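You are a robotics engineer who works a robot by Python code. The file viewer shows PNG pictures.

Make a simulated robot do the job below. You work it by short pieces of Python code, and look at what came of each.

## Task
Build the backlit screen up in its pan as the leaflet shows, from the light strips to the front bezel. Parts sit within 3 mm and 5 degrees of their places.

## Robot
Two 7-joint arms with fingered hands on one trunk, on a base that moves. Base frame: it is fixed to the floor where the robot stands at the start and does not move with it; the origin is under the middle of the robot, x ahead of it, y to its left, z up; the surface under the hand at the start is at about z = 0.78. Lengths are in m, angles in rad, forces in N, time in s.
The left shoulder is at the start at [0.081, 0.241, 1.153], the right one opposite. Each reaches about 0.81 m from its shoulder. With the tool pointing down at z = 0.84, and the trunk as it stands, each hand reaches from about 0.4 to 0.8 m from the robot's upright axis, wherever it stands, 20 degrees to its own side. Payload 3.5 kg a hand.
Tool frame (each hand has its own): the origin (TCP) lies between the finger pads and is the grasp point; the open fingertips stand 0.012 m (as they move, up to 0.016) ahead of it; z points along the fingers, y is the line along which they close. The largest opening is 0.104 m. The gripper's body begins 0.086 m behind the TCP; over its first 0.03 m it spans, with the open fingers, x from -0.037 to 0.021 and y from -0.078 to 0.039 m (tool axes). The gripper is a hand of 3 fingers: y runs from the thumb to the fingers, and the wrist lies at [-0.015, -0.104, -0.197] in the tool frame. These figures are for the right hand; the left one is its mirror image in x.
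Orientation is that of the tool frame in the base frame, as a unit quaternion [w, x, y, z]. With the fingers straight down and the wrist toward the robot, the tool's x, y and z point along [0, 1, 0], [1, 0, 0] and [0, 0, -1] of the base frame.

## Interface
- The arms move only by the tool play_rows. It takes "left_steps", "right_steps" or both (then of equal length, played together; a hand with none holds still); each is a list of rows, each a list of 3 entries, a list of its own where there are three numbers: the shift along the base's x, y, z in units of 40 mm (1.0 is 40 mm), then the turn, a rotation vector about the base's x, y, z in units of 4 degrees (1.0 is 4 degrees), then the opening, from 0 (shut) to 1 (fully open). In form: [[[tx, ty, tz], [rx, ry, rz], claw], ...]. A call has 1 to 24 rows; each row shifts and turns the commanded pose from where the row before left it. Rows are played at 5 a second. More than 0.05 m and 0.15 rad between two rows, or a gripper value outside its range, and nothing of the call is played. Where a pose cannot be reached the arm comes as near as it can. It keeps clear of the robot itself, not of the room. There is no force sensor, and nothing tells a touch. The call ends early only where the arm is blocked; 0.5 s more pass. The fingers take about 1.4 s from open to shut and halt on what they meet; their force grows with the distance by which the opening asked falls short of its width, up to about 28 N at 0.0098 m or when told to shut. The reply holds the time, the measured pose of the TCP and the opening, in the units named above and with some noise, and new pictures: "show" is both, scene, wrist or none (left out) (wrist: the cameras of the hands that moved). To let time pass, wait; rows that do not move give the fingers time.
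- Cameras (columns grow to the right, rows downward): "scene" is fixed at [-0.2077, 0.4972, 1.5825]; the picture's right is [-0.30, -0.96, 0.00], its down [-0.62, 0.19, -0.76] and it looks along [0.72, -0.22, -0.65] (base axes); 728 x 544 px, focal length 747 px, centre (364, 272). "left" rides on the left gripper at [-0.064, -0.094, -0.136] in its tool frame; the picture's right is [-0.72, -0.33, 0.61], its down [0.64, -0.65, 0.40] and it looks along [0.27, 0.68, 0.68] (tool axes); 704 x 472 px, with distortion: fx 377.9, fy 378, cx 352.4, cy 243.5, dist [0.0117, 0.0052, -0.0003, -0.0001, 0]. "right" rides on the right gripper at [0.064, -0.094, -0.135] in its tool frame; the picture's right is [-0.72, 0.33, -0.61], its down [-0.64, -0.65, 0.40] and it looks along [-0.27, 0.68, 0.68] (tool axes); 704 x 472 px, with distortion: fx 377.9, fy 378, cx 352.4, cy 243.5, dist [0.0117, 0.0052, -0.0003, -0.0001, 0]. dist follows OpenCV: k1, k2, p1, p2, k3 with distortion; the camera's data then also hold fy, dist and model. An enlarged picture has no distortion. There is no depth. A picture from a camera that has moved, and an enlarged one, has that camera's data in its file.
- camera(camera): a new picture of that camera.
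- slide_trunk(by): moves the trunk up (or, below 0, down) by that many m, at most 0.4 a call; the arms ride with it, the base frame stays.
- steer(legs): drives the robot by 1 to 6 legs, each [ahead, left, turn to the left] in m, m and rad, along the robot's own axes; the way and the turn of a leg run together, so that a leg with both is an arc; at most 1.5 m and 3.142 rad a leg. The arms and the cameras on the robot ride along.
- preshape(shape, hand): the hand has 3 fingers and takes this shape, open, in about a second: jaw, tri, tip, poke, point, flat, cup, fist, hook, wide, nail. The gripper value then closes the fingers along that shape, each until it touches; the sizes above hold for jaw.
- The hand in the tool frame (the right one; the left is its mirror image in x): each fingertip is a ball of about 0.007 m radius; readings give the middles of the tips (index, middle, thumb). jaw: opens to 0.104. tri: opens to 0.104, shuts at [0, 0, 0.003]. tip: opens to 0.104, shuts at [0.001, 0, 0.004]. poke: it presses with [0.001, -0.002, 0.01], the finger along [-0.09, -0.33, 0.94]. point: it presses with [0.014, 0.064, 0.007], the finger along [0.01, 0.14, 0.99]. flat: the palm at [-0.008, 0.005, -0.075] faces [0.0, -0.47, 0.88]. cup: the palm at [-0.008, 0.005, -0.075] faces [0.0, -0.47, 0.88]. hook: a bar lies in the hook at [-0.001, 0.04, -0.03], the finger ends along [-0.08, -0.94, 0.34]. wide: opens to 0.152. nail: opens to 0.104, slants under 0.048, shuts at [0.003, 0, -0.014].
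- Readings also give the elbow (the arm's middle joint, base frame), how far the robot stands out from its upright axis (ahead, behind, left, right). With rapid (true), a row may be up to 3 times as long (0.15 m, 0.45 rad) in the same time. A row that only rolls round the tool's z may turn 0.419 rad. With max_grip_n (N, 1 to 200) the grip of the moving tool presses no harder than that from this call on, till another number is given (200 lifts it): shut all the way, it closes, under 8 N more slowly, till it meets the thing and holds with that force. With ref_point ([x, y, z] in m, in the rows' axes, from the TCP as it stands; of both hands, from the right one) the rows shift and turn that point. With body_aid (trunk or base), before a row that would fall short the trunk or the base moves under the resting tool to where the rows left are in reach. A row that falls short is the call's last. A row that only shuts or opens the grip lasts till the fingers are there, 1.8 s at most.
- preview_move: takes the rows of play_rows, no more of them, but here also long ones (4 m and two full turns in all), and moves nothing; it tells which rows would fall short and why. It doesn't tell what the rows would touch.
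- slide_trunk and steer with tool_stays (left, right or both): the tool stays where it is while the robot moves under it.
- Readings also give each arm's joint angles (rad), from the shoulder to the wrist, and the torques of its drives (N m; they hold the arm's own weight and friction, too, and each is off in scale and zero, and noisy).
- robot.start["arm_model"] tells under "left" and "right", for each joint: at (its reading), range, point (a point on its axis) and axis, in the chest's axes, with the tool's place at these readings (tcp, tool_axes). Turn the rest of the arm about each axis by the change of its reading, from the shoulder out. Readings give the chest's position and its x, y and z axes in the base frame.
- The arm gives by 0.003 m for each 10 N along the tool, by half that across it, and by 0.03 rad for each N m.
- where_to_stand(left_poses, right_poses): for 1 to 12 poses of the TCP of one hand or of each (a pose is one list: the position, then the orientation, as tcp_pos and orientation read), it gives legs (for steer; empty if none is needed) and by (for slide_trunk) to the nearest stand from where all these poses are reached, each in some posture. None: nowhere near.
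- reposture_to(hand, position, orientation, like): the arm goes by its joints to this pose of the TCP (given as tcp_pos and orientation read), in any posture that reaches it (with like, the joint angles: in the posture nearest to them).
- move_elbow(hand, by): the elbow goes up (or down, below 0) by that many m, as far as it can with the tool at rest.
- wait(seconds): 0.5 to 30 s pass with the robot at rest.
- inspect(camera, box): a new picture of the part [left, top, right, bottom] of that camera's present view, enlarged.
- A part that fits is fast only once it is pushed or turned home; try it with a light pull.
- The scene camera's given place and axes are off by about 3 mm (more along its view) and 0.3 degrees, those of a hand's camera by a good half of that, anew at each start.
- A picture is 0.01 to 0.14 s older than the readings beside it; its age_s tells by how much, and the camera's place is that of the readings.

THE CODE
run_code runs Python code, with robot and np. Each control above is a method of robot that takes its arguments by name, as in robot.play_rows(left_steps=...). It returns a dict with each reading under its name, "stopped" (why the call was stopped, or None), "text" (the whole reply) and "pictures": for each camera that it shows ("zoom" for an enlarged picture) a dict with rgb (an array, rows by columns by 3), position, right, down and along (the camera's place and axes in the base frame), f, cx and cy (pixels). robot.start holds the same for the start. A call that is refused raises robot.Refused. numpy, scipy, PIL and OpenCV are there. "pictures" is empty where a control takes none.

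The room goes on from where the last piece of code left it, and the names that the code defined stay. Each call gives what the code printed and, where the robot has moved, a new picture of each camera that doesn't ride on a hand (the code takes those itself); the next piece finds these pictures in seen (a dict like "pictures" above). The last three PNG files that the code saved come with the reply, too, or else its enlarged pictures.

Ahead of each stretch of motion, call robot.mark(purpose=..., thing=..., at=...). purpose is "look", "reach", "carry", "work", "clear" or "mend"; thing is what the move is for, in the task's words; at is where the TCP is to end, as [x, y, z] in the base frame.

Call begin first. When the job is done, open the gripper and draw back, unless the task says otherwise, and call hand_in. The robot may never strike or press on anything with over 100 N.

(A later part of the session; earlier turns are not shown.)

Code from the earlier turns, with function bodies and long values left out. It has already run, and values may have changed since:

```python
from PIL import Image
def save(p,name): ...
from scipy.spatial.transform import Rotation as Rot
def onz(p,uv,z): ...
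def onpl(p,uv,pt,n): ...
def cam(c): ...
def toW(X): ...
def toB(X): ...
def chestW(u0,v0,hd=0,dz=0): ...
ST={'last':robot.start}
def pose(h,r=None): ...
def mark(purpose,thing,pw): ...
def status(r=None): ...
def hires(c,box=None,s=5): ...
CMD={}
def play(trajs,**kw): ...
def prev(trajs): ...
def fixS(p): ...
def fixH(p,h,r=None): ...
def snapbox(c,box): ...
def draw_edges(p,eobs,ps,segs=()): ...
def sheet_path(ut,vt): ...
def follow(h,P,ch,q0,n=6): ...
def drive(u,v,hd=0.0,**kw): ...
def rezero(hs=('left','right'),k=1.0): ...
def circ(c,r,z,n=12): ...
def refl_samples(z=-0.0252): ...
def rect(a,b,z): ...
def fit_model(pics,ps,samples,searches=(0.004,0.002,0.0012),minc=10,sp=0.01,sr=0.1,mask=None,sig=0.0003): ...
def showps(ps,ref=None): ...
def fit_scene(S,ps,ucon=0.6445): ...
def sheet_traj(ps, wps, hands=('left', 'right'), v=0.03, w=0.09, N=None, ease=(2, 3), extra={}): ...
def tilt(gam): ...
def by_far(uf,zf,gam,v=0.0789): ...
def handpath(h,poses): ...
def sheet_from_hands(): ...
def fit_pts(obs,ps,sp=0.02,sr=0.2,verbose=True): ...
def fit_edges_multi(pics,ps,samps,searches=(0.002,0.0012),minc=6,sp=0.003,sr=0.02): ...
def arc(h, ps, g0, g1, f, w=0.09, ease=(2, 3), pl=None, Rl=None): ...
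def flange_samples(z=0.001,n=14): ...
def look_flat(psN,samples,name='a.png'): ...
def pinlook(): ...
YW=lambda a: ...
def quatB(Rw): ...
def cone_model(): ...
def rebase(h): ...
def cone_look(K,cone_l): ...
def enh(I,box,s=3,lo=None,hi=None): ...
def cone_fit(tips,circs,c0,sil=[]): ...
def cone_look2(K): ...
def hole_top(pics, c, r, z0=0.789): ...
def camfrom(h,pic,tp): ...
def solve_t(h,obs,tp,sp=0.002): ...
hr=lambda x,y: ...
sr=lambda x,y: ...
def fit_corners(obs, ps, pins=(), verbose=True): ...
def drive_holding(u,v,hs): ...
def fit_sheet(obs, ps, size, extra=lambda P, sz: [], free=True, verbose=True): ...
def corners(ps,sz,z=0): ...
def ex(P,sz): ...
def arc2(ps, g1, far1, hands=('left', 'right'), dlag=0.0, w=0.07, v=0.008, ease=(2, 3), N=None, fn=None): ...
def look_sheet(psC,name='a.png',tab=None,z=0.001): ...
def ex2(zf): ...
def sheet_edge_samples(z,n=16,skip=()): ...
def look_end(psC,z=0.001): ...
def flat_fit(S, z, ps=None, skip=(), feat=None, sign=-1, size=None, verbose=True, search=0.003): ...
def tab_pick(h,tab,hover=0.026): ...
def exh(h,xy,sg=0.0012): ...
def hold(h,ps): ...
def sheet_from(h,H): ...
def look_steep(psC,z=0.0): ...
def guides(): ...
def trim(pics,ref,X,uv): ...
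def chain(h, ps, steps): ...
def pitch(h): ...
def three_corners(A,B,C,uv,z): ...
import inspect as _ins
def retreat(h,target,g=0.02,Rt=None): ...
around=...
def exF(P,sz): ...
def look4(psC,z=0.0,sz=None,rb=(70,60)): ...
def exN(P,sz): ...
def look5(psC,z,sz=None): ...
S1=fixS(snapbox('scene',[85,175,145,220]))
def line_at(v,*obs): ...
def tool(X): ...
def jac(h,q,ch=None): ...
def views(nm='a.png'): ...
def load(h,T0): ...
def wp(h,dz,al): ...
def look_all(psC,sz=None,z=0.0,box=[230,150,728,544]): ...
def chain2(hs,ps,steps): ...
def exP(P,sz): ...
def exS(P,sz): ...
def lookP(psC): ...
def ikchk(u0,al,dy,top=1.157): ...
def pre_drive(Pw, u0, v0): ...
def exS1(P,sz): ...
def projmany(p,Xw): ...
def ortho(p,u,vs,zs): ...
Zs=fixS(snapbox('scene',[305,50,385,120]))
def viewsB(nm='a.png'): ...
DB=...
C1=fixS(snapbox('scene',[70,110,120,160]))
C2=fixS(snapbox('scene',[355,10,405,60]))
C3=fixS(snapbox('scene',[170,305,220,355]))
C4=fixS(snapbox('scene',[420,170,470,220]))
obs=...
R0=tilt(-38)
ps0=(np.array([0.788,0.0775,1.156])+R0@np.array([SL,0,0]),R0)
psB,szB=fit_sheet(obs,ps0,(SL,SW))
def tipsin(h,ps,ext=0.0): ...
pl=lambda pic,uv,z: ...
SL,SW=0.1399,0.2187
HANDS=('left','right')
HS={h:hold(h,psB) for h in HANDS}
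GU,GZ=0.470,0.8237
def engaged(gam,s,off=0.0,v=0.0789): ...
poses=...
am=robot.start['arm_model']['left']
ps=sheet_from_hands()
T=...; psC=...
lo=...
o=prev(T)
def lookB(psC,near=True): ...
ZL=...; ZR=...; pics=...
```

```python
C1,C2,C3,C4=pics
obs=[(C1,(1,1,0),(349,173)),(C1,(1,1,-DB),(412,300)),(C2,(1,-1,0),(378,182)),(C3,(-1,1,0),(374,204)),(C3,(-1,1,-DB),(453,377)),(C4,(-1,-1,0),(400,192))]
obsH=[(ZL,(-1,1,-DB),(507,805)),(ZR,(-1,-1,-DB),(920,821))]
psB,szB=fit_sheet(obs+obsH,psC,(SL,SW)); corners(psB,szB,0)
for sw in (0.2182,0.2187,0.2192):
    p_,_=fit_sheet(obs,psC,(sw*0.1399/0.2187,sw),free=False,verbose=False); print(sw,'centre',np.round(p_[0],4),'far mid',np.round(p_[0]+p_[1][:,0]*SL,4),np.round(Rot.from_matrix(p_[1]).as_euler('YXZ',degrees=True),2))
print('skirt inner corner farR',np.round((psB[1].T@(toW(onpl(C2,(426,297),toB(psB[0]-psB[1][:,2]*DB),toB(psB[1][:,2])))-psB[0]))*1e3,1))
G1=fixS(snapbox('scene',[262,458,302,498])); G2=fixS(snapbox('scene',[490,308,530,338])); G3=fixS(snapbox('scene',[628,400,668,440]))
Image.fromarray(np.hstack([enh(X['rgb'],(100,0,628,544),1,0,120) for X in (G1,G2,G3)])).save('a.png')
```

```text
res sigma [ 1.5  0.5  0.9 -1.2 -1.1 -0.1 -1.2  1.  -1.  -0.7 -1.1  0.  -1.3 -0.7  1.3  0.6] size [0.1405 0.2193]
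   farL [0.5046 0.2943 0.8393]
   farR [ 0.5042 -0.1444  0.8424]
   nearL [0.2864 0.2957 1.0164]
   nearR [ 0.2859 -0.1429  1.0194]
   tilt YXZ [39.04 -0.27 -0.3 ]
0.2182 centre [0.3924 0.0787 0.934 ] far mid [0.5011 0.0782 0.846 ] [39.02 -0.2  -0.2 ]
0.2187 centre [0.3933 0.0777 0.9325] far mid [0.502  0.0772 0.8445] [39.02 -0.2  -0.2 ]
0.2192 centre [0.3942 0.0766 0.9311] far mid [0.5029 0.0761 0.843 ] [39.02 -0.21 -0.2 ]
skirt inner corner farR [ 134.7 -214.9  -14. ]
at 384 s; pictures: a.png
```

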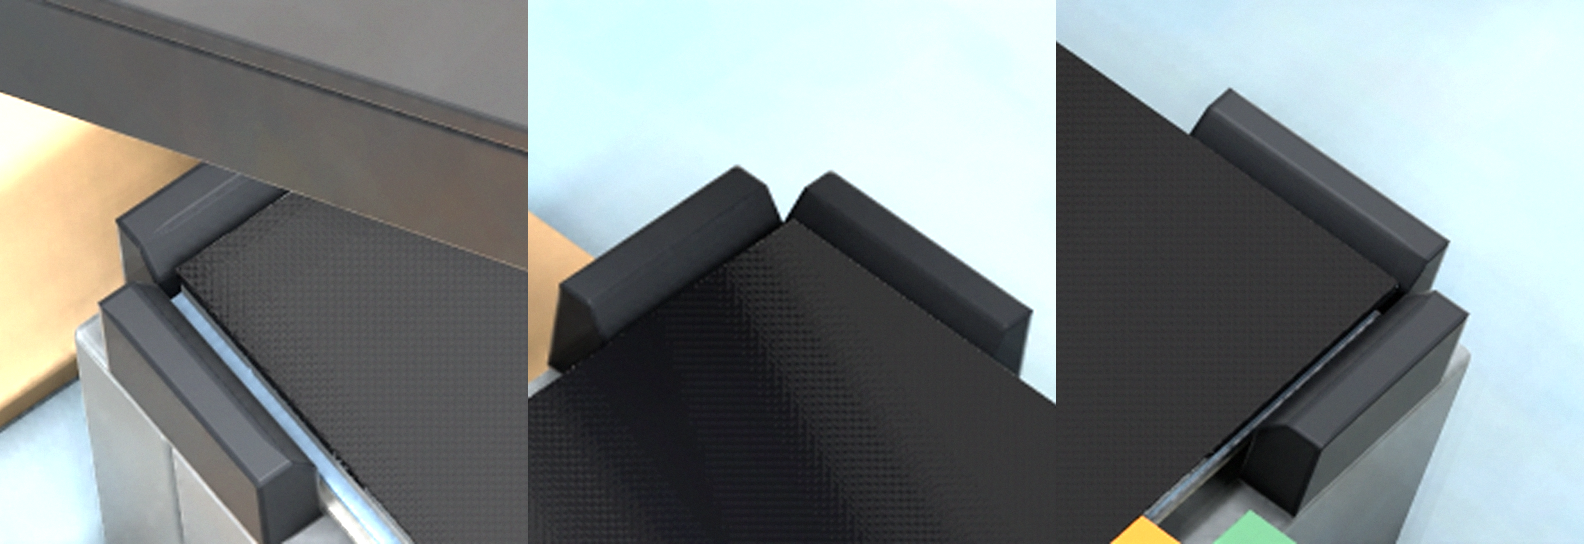

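```python
for z in (1.0656,1.0661,1.0666):
    a=toW(onz(S1,(191,236),z)); b=toW(onz(Zs,(591,282),z)); a2=toW(onz(S1,(127,173),z)); b2=toW(onz(Zs,(542,257),z)); print(z,np.round(a,4),np.round(b,4),'half',round(np.linalg.norm(a-b)/2,4),'back',np.round(a2,4),np.round(b2,4),round(np.linalg.norm(a2-b2)/2,4))
for n,pic,uv in (('farL far leg',G1,(217,218)),('farL side leg',G1,(200,303)),('farL side leg near end',G1,(357,484)),('farR far leg',G2,(310,165)),('farR side leg',G2,(403,171)),('farR side near end',G2,(605,310)),('nearR side leg',G3,(494,241)),('nearR side far end',G3,(273,88)),('nearR near leg',G3,(513,314))):
    print(n,np.round(toW(onz(pic,uv,0.8237)),4))
```

```text
1.0656 [0.7842 0.2966 1.0656] [ 0.7844 -0.144   1.0656] half 0.2203 back [0.7989 0.2966 1.0656] [ 0.7986 -0.1437  1.0656] 0.2201
1.0661 [0.7835 0.2968 1.0661] [ 0.7836 -0.1434  1.0661] half 0.2201 back [0.7982 0.2968 1.0661] [ 0.7978 -0.143   1.0661] 0.2199
1.0666 [0.7827 0.297  1.0666] [ 0.7828 -0.1427  1.0666] half 0.2199 back [0.7974 0.297  1.0666] [ 0.797  -0.1424  1.0666] 0.2197
farL far leg [0.4711 0.2872 0.8237]
farL side leg [0.4649 0.2933 0.8237]
farL side leg near end [0.4414 0.2934 0.8237]
farR far leg [ 0.4703 -0.1309  0.8237]
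farR side leg [ 0.4643 -0.1368  0.8237]
farR side near end [ 0.4404 -0.1369  0.8237]
nearR side leg [ 0.2212 -0.1364  0.8237]
nearR side far end [ 0.2452 -0.1364  0.8237]
nearR near leg [ 0.2152 -0.1303  0.8237]
at 384 s; pictures: none, as the robot has not moved
```

```python
SL,SW=0.1406,0.2197; GU=0.4707; VC=0.0783
psB,szB=fit_sheet(obs+obsH,psC,(SL,SW),free=False); corners(psB,szB,0)
def far_of(ps): return ps[0]+ps[1][:,0]*SL
tg=engaged(52,0.0135,0.0145,VC)
T,psC=arc2(psB,52,far_of(tg),hands=HANDS,w=0.02,v=0.005,ease=(1,2)); print(len(T['left']),far_of(psB),far_of(tg))
play(T)
pics,S=lookB(psC)
ZR=fixH(hires('right',[0,0,704,472],2),'right'); ZL=fixH(hires('left',[0,0,704,472],2),'left')
Image.fromarray(np.hstack([enh(ZL['rgb'],(440,740,600,900),4,0,200),enh(ZR['rgb'],(820,740,980,900),4,0,200)])).save('c.png')
```

```text
res sigma [ 0.8  1.   0.2 -0.6 -0.6 -0.6 -1.6  1.  -1.5 -0.7 -0.4 -1.1 -1.5 -0.7  2.2  1.7] size [0.1406 0.2197]
   farL [0.5047 0.2945 0.8392]
   farR [ 0.5044 -0.1449  0.8422]
   nearL [0.2864 0.2959 1.0164]
   nearR [ 0.2861 -0.1435  1.0194]
   tilt YXZ [39.08 -0.28 -0.28]
6 [0.5046 0.0748 0.8407] [0.4939 0.0783 0.8265]
left t=385.8 pos [0.2756 0.2302 0.9967] err mm [-2.5  0.1  0.4] deg [-0.39  0.48 -0.6 ] w 0.0063 q [ 0.69  0.6  -1.17  1.75 -1.67 -1.25  2.04]
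right t=385.8 pos [ 0.2762 -0.0674  0.9945] err mm [-2.2  2.6 -0.9] deg [-0.77  0.44 -0.03] w 0.0074 q [ 0.85  0.63 -1.37  1.73 -1.57 -1.37  2.05]
at 386 s; pictures: scene, a.png, b.png, c.png
```

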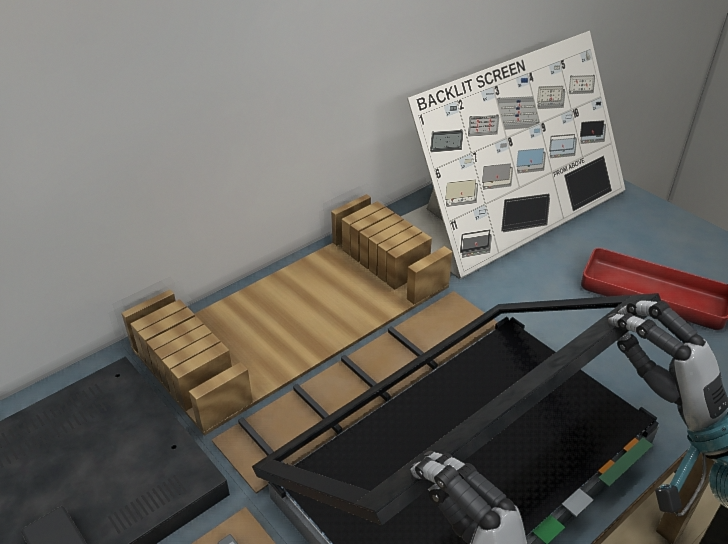

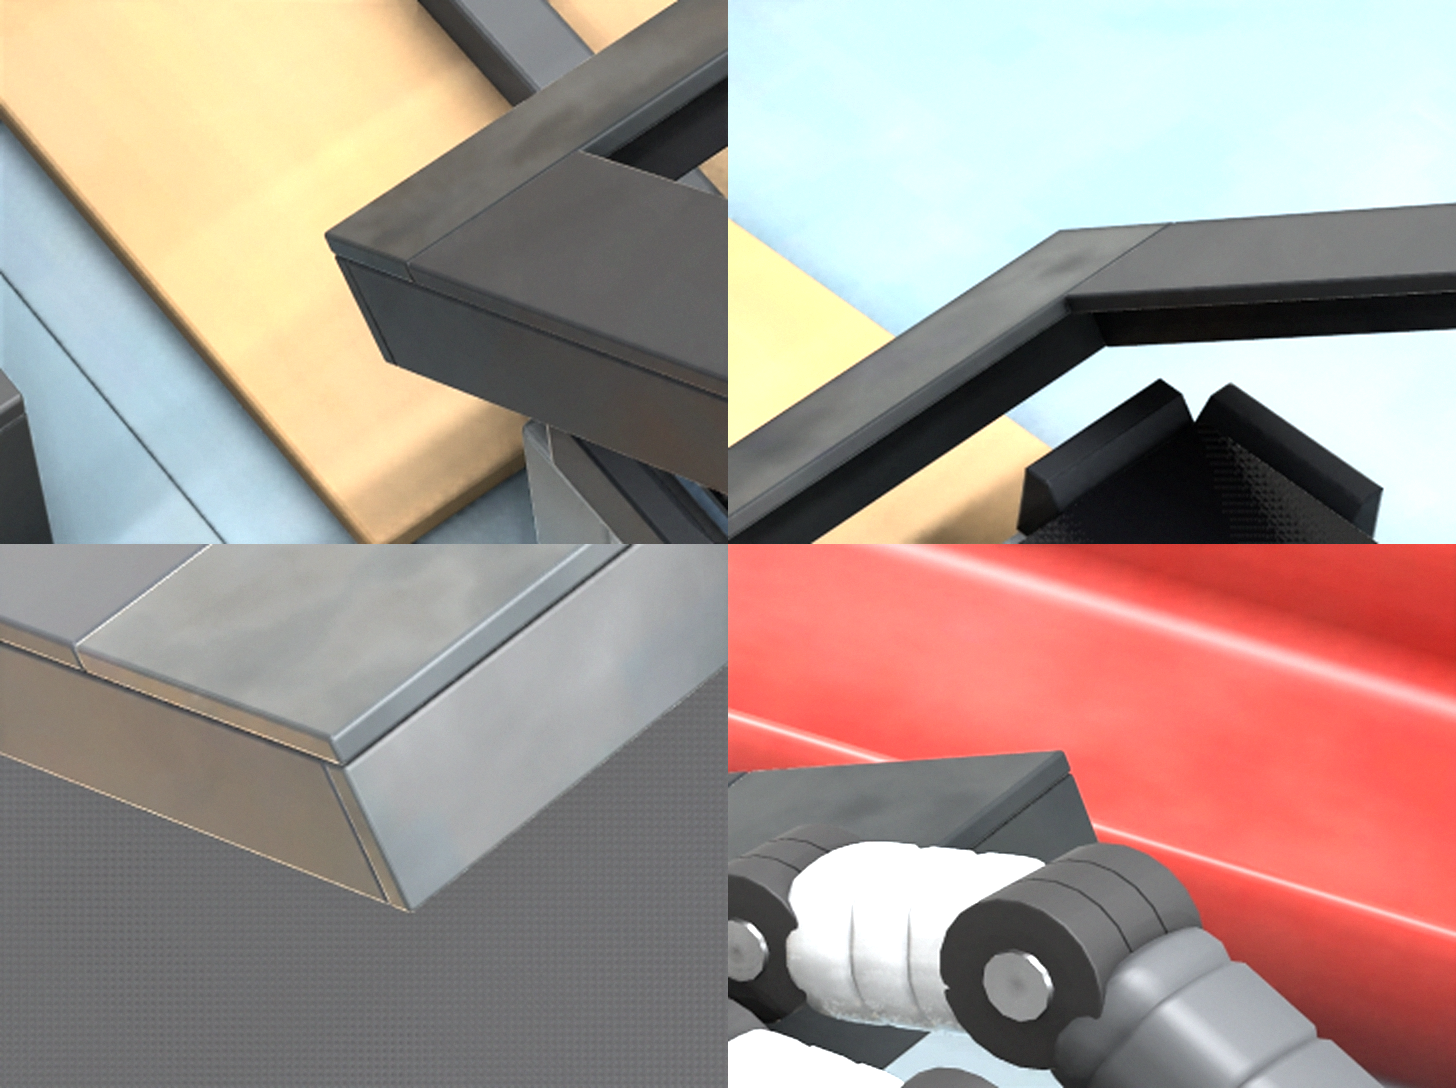

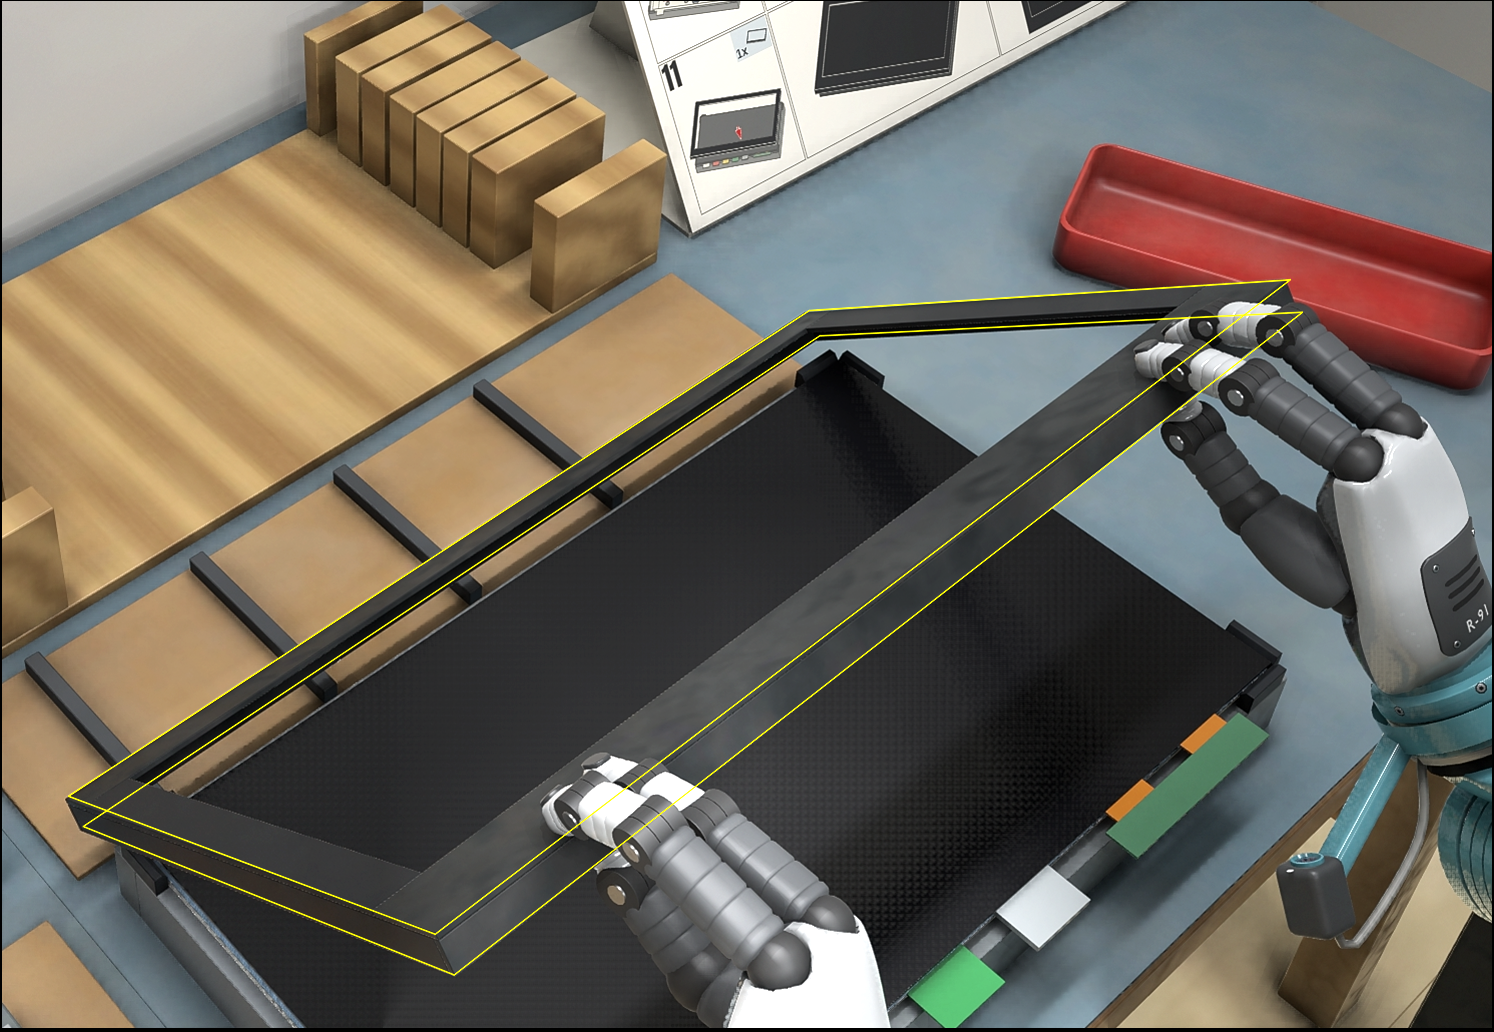

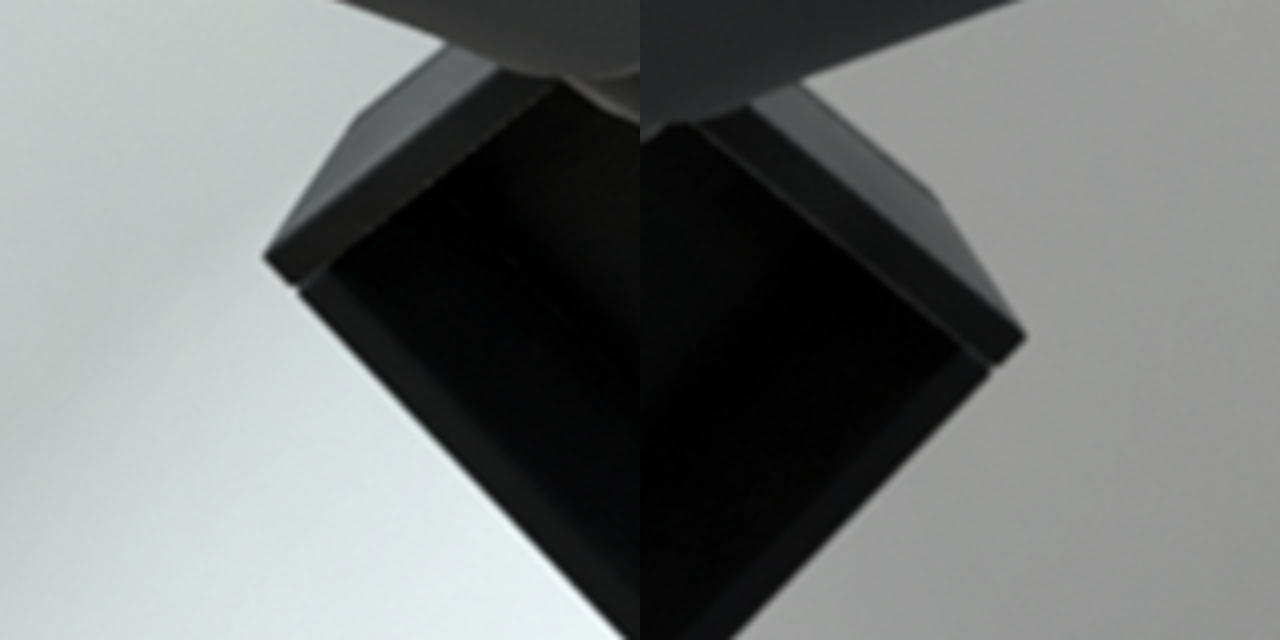

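```python
C1,C2,C3,C4=pics
obs=[(C1,(1,1,0),(324,234)),(C1,(1,1,-DB),(385,361)),(C2,(1,-1,0),(331,230)),(C3,(-1,1,0),(331,196)),(C3,(-1,1,-DB),(411,369)),(C4,(-1,-1,0),(332,206))]
obsH=[(ZL,(-1,1,-DB),(505.7,804.3)),(ZR,(-1,-1,-DB),(917,824))]
p1,_=fit_sheet(obs,psC,(SL,SW),free=False); corners(p1,(SL,SW),0)
p2,s2=fit_sheet(obs+obsH,psC,(SL,SW)); corners(p2,s2,0)
for p_ in (p1,p2):
    for n,g in (('L',(GU,0.2933,GZ)),('R',(GU,-0.1367,GZ))): print(n,np.round((p_[1].T@(np.array(g)-p_[0]))*1e3,1))
```

```text
res sigma [ 0.5  0.8  0.2 -0.9 -1.   0.2  0.1  1.  -0.7 -1.   0.9 -0.1] size [0.1406 0.2197]
   farL [0.4928 0.2999 0.8268]
   farR [ 0.495  -0.1395  0.8254]
   nearL [0.2715 0.2982 1.0003]
   nearR [ 0.2737 -0.1412  0.999 ]
   tilt YXZ [38.1  -0.04  0.34]
res sigma [ 1.4  0.5  1.1 -1.2 -1.3 -0.  -0.7  0.9 -1.5 -1.1 -0.3 -0.3 -1.7 -0.3  0.9  0.8] size [0.1405 0.2193]
   farL [0.4927 0.2996 0.8268]
   farR [ 0.4947 -0.1389  0.8262]
   nearL [0.2717 0.2984 1.0003]
   nearR [ 0.2737 -0.1401  0.9997]
   tilt YXZ [38.14 -0.09  0.25]
L [125.1 213.2 -16.1]
R [ 122.6 -216.8  -16.4]
L [125. 213. -16.]
R [ 123.2 -216.9  -16.7]
at 386 s; pictures: none, as the robot has not moved
```

```python
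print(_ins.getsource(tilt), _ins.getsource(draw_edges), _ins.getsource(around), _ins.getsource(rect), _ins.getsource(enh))
status()
corners(p2,(SL,SW)); 
pics,S=lookB(p2)
for h in HANDS: print(h,tipsin(h,p2,0.002))
save(cam('scene'),'c.png') if False else Image.fromarray(cam('scene')['rgb']).save('c.png')
```

```text
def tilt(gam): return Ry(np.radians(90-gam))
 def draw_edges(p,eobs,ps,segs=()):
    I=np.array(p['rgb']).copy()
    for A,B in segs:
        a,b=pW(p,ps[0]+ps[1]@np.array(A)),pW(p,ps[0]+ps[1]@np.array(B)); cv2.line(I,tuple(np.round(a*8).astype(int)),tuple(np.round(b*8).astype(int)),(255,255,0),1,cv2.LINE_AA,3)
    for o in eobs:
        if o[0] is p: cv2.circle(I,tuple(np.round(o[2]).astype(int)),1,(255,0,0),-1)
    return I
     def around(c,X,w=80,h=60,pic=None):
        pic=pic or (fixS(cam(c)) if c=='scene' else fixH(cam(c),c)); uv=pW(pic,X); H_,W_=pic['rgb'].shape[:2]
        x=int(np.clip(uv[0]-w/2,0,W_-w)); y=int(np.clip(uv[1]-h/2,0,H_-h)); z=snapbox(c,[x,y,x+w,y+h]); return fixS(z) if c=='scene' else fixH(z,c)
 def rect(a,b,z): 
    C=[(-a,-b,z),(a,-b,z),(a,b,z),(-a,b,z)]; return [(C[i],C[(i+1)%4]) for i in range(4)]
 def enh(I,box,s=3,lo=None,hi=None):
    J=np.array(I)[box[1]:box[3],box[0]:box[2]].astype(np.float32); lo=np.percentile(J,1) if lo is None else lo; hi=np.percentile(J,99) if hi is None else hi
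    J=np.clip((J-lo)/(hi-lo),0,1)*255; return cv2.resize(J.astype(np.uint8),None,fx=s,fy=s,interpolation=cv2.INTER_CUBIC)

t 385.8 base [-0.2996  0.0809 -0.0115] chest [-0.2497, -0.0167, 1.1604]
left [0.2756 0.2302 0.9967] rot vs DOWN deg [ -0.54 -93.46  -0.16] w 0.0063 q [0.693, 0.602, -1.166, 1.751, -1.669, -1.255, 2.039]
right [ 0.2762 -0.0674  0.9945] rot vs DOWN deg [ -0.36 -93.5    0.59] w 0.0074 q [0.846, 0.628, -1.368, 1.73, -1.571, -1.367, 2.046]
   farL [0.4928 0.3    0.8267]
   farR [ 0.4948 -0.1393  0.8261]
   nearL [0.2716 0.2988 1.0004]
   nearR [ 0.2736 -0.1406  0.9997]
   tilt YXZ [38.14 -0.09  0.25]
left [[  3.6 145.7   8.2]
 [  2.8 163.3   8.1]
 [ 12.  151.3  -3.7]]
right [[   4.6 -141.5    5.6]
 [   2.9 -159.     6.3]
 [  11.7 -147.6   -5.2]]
at 386 s; pictures: a.png, b.png, c.png
```

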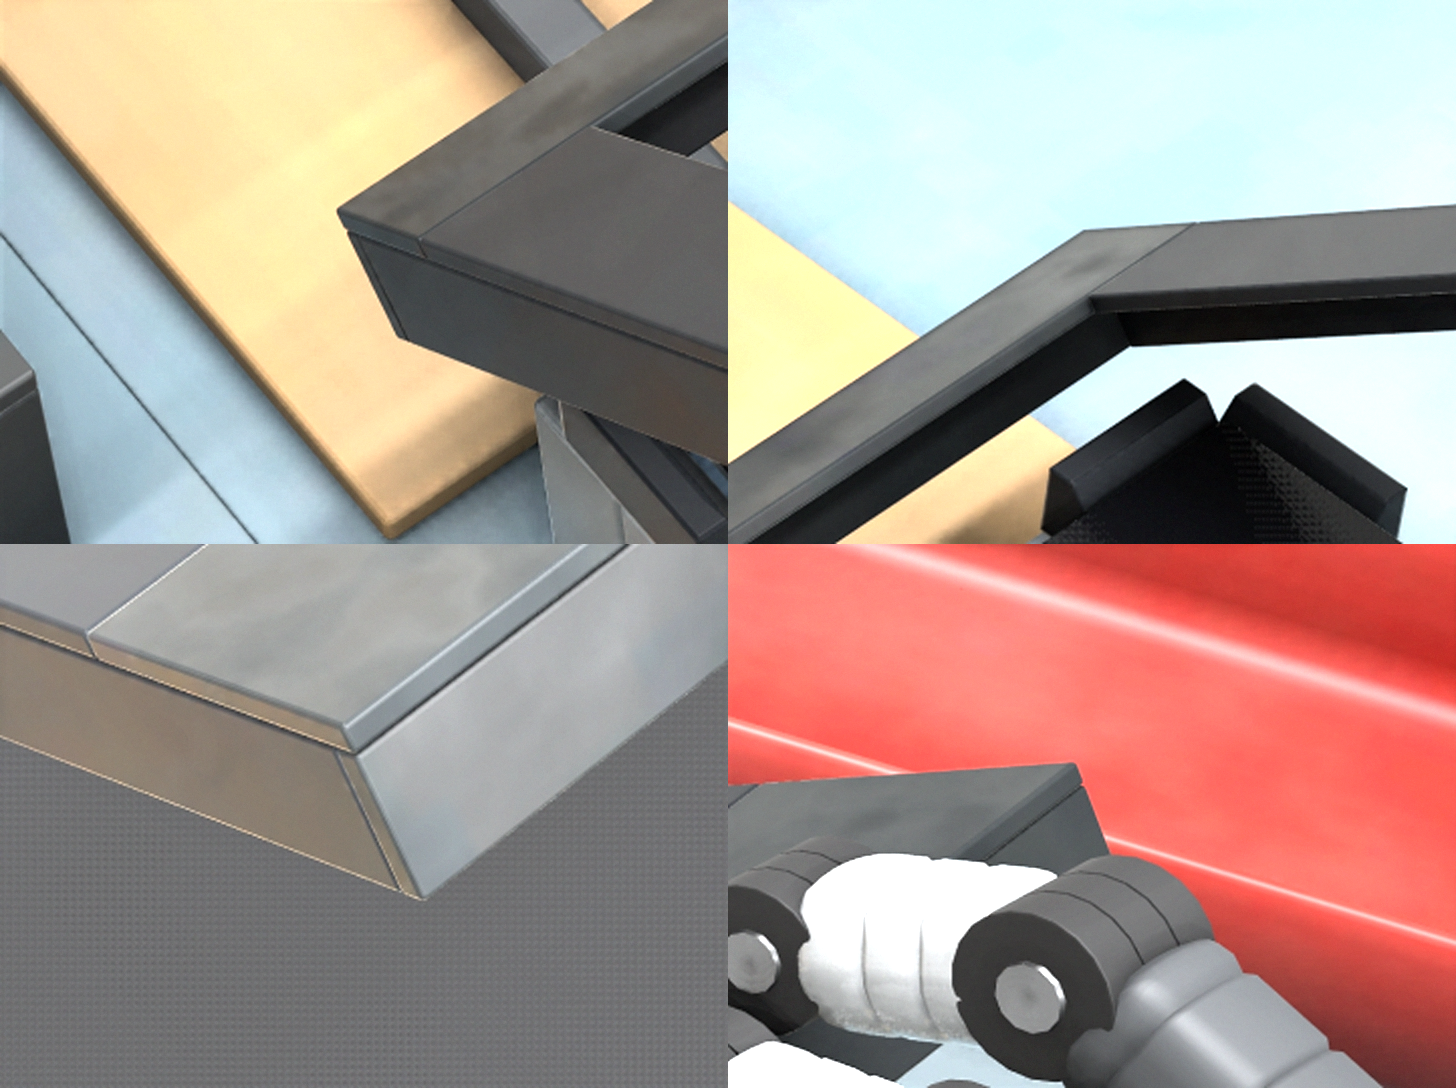

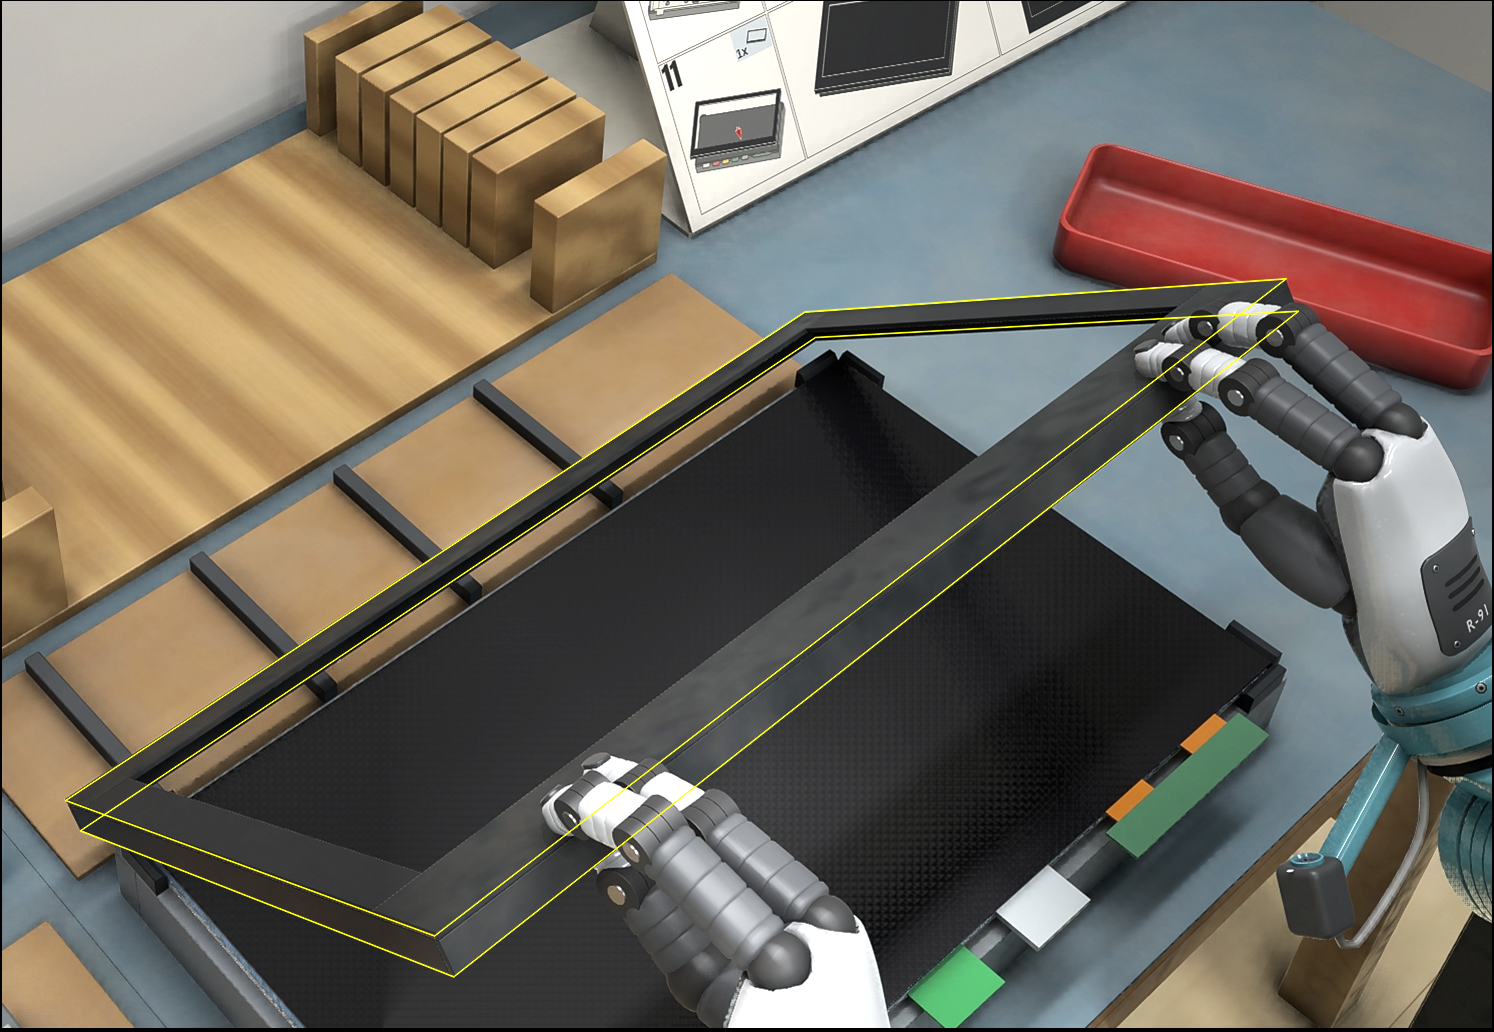

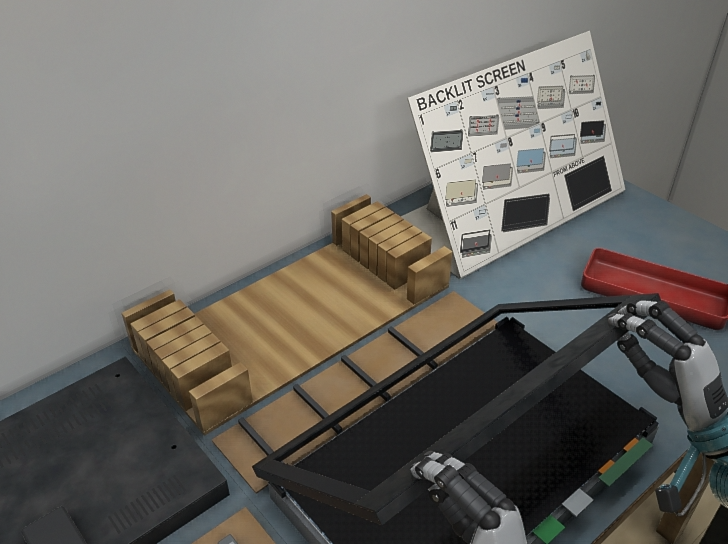

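```python
VC=0.0783
st=[dict(g1=52,far1=far_of(engaged(52,0.0135,0.0130,VC)),N=2,ease=(0,0)),dict(g1=52,far1=far_of(engaged(52,0.0135,0.004,VC)),v=0.003,ease=(0,2))]
tr,psC=chain2(HANDS,p2,st)
print(len(tr['left']),prev(tr)['text'][:200])
T0={h:np.array(ST['last'][h+'_joint torques']) if h+'_joint torques' in ST['last'] else None for h in HANDS}
print([k for k in ST['last'].keys()])
mark('carry','front bezel',tr['right'][-1][0])
play(tr)
corners(psC,(SL,SW))
pics,S=lookB(psC)
```

```text
every row is in reach
left fingertips at the last pose, as now bent (base frame): [[0.163, 0.313, 0.995], [0.155, 0.329, 0.996], [0.16, 0.318, 0.981]]
right fingertips at the last pose, as now bent (base frame): [[0.276, 0.047, 0.993], [0.282, 0.03, 0.994], [0.278, 0.041, 0.98]]
6 every row is in reach
left fingertips at the last pose, as now bent (base frame): [[0.163, 0.313, 0.995], [0.155, 0.329, 0.996], [0.16, 0.318, 0.981]]
right fingertips at the last pose, as now bent (b
['stopped', 'text', 'time', 'left_tcp_pos', 'left_orientation', 'left_grip_width', 'left_shape', 'left_fingertips', 'left_joint angles', 'left_joint torques', 'left_elbow', 'right_tcp_pos', 'right_orientation', 'right_grip_width', 'right_shape', 'right_fingertips', 'right_joint angles', 'right_joint torques', 'right_elbow', "left joints allow a turn about the tool's z of", "right joints allow a turn about the tool's z of", 'trunk travel left (down, up)', 'robot x, y, heading', 'stands out', 'chest position', 'chest axes', 'pictures']
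left t=387.3 pos [0.2688 0.2302 0.9874] err mm [-3.2  1.  -0.1] deg [-0.54  0.08 -0.35] w 0.0065 q [ 0.68  0.6  -1.18  1.73 -1.7  -1.28  2.06]
right t=387.3 pos [ 0.2695 -0.0684  0.9864] err mm [-1.4  2.3 -0.6] deg [-0.59  0.26  0.52] w 0.0074 q [ 0.85  0.63 -1.4   1.72 -1.58 -1.41  2.06]
   farL [0.4874 0.298  0.8183]
   farR [ 0.4874 -0.1414  0.8183]
   nearL [0.2658 0.298  0.9914]
   nearR [ 0.2658 -0.1414  0.9914]
   tilt YXZ [38.  0.  0.]
at 387 s; pictures: scene, a.png, b.png
```

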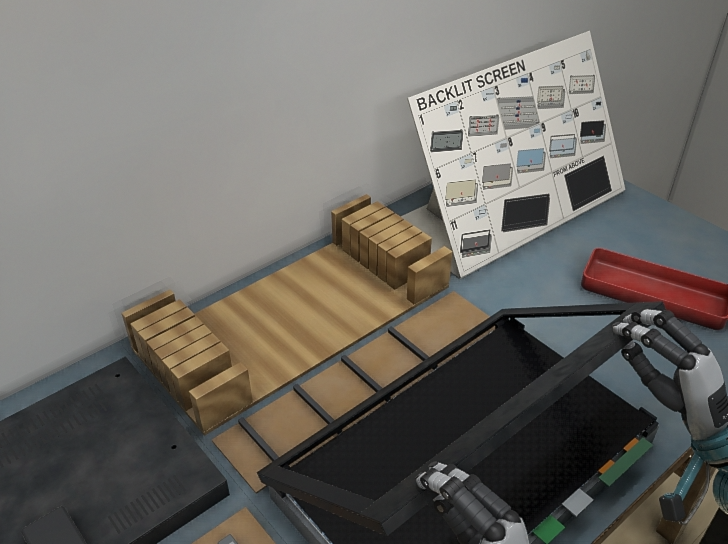

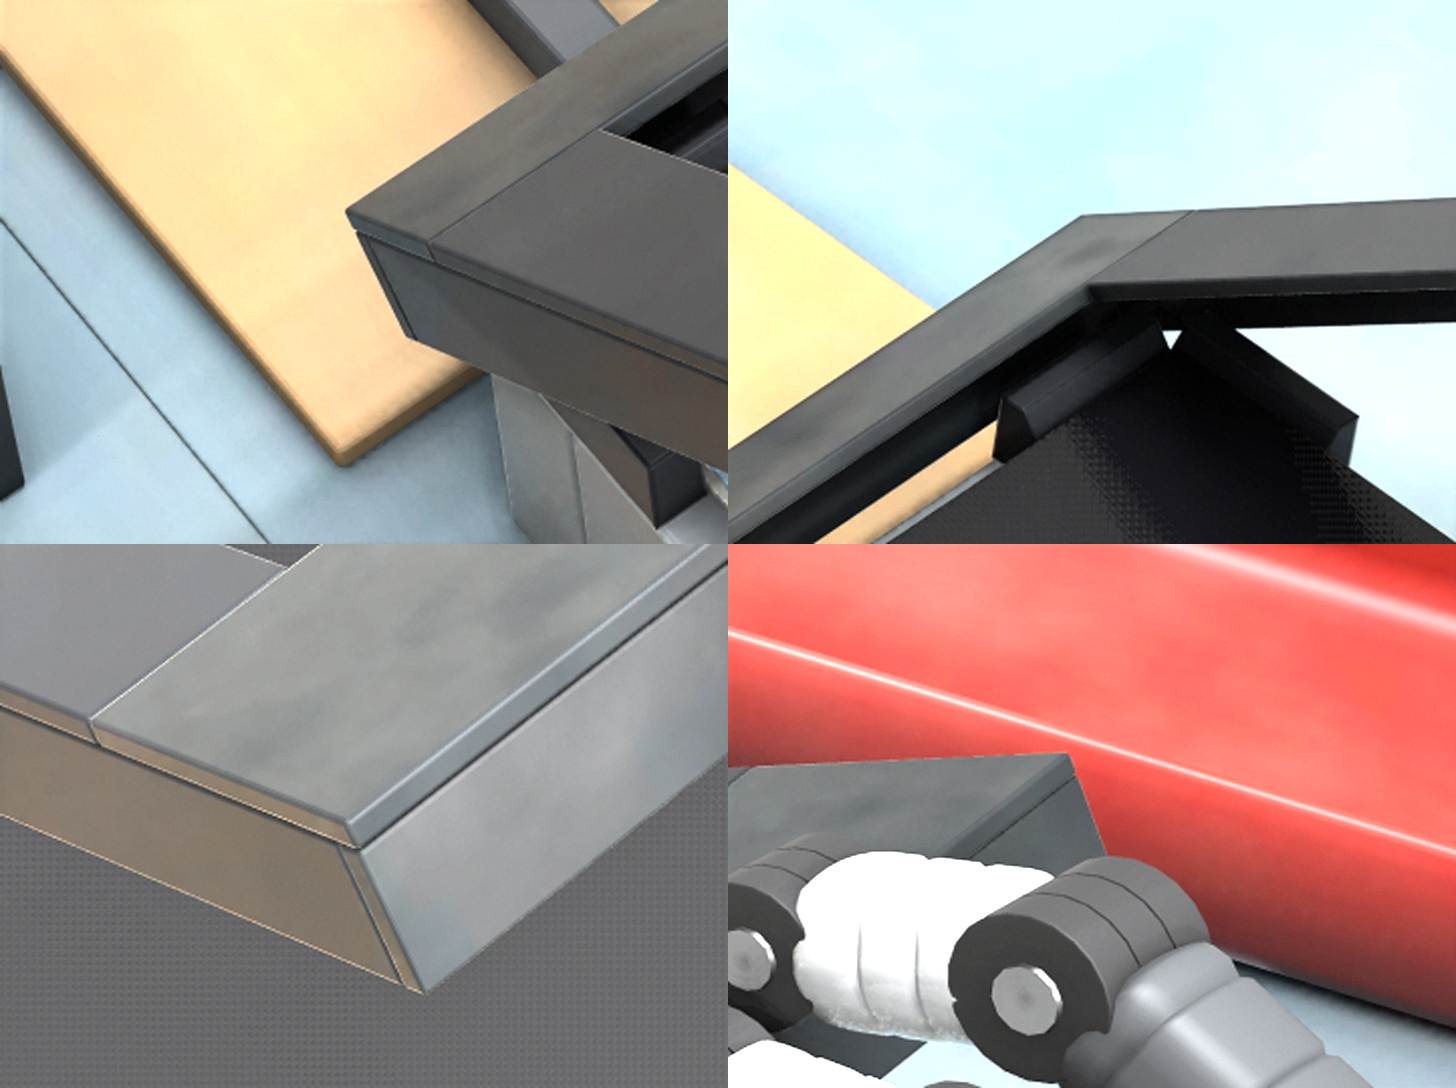

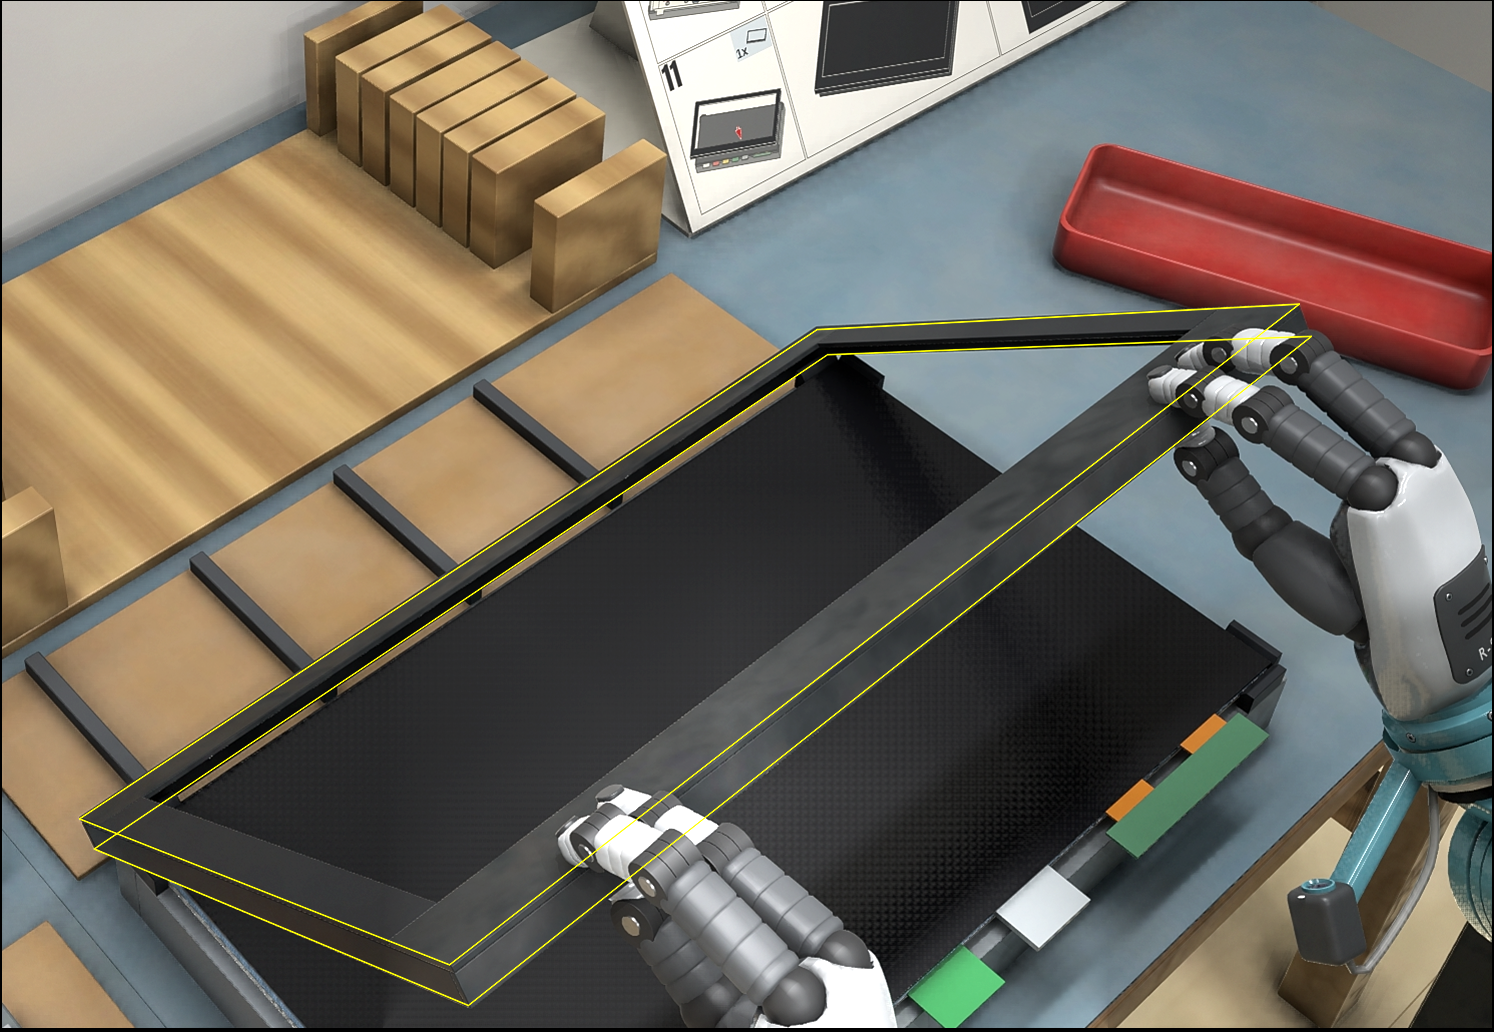

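```python
def fitB(pics,pk,ps,free=False):
    obs=[]
    for k,(sx,sy) in enumerate(((1,1),(1,-1),(-1,1),(-1,-1))):
        for z,uv in pk.get(k,[]):
            obs.append((pics[k],(sx,sy,z),np.array(uv,float)-[728*(k%2),544*(k//2)]))
    return fit_sheet(obs,ps,(SL,SW),free=free)[0]
def rel(ps):
    for n,sy in (('L',1),('R',-1)):
        X=ps[1].T@(np.array([GU,VC+sy*0.215,GZ])-ps[0]); print(n,'s %.1f off %.1f side gap %.1f'%((SL-0.003-X[0])*1e3,(-X[2]-0.002)*1e3,(SW-0.003-sy*X[1])*1e3))
p3=fitB(pics,{0:[(0,(345,211)),(-DB,(405,337))],1:[(0,(1082,215))],2:[(0,(347,821)),(-DB,(424,994))],3:[(0,(1068,753))]},psC)
corners(p3,(SL,SW)); rel(p3); rel(p2)
for h in HANDS: print(h,tipsin(h,p3,0.002))
```

```text
res sigma [ 0.4  0.6  0.1 -1.1 -0.8  0.6 -0.1  1.4 -0.3 -1.   0.6 -0.5] size [0.1406 0.2197]
   farL [0.4874 0.2977 0.8184]
   farR [ 0.4881 -0.1417  0.8192]
   nearL [0.265  0.2976 0.9905]
   nearR [ 0.2657 -0.1418  0.9913]
   tilt YXZ [37.73 -0.14  0.02]
L s 13.4 off 4.1 side gap 1.4
R s 13.5 off 5.1 side gap 2.0
L s 12.6 off 14.0 side gap 3.7
R s 14.4 off 14.7 side gap -0.2
left [[  4.9 145.4   7.1]
 [  2.6 164.6   8.2]
 [ 11.8 152.6  -3.4]]
right [[   4.9 -141.4    6.6]
 [   3.5 -158.9    7.3]
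 [  12.1 -147.4   -4.2]]
at 387 s; pictures: none, as the robot has not moved
```

```python
tr,psC=arc2(p3,63,far_of(engaged(63,0.0095,0.0,VC)),w=0.04,v=0.003,ease=(1,2))
o=prev(tr); print(len(tr['left']))
T0={h:np.array(ST['last'][h+'_joint torques']) for h in HANDS}
if 'every row' in o['text']:
    mark('carry','front bezel',tr['right'][-1][0])
    play(tr)
    corners(psC,(SL,SW)); print([load(h,T0) for h in HANDS])
    pics,S=lookB(psC)
```

```text
every row is in reach
left fingertips at the last pose, as now bent (base frame): [[0.132, 0.3, 0.952], [0.124, 0.316, 0.954], [0.131, 0.306, 0.939]]
right fingertips at the last pose, as now bent (base frame): [[0.245, 0.034, 0.951], [0.251, 0.017, 0.952], [0.248, 0.029, 0.938]]
7
left t=389.2 pos [0.2358 0.2292 0.945 ] err mm [-3.7 -0.3 -0.6] deg [-0.48  0.28 -0.31] w 0.0068 q [ 0.63  0.51 -1.25  1.48 -1.96 -1.52  2.26]
right t=389.2 pos [ 0.2359 -0.0679  0.9448] err mm [-2.3  2.5  0.5] deg [-0.56  0.06 -0.09] w 0.0075 q [ 0.77  0.53 -1.46  1.46 -1.83 -1.63  2.22]
   farL [0.4827 0.298  0.8198]
   farR [ 0.4827 -0.1414  0.8198]
   nearL [0.2322 0.298  0.9475]
   nearR [ 0.2322 -0.1414  0.9475]
   tilt YXZ [27.  0.  0.]
[array([-0.3, -1. , -1.2]), array([ 1.5,  1.6, -1.7])]
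at 389 s; pictures: scene, a.png, b.png
```

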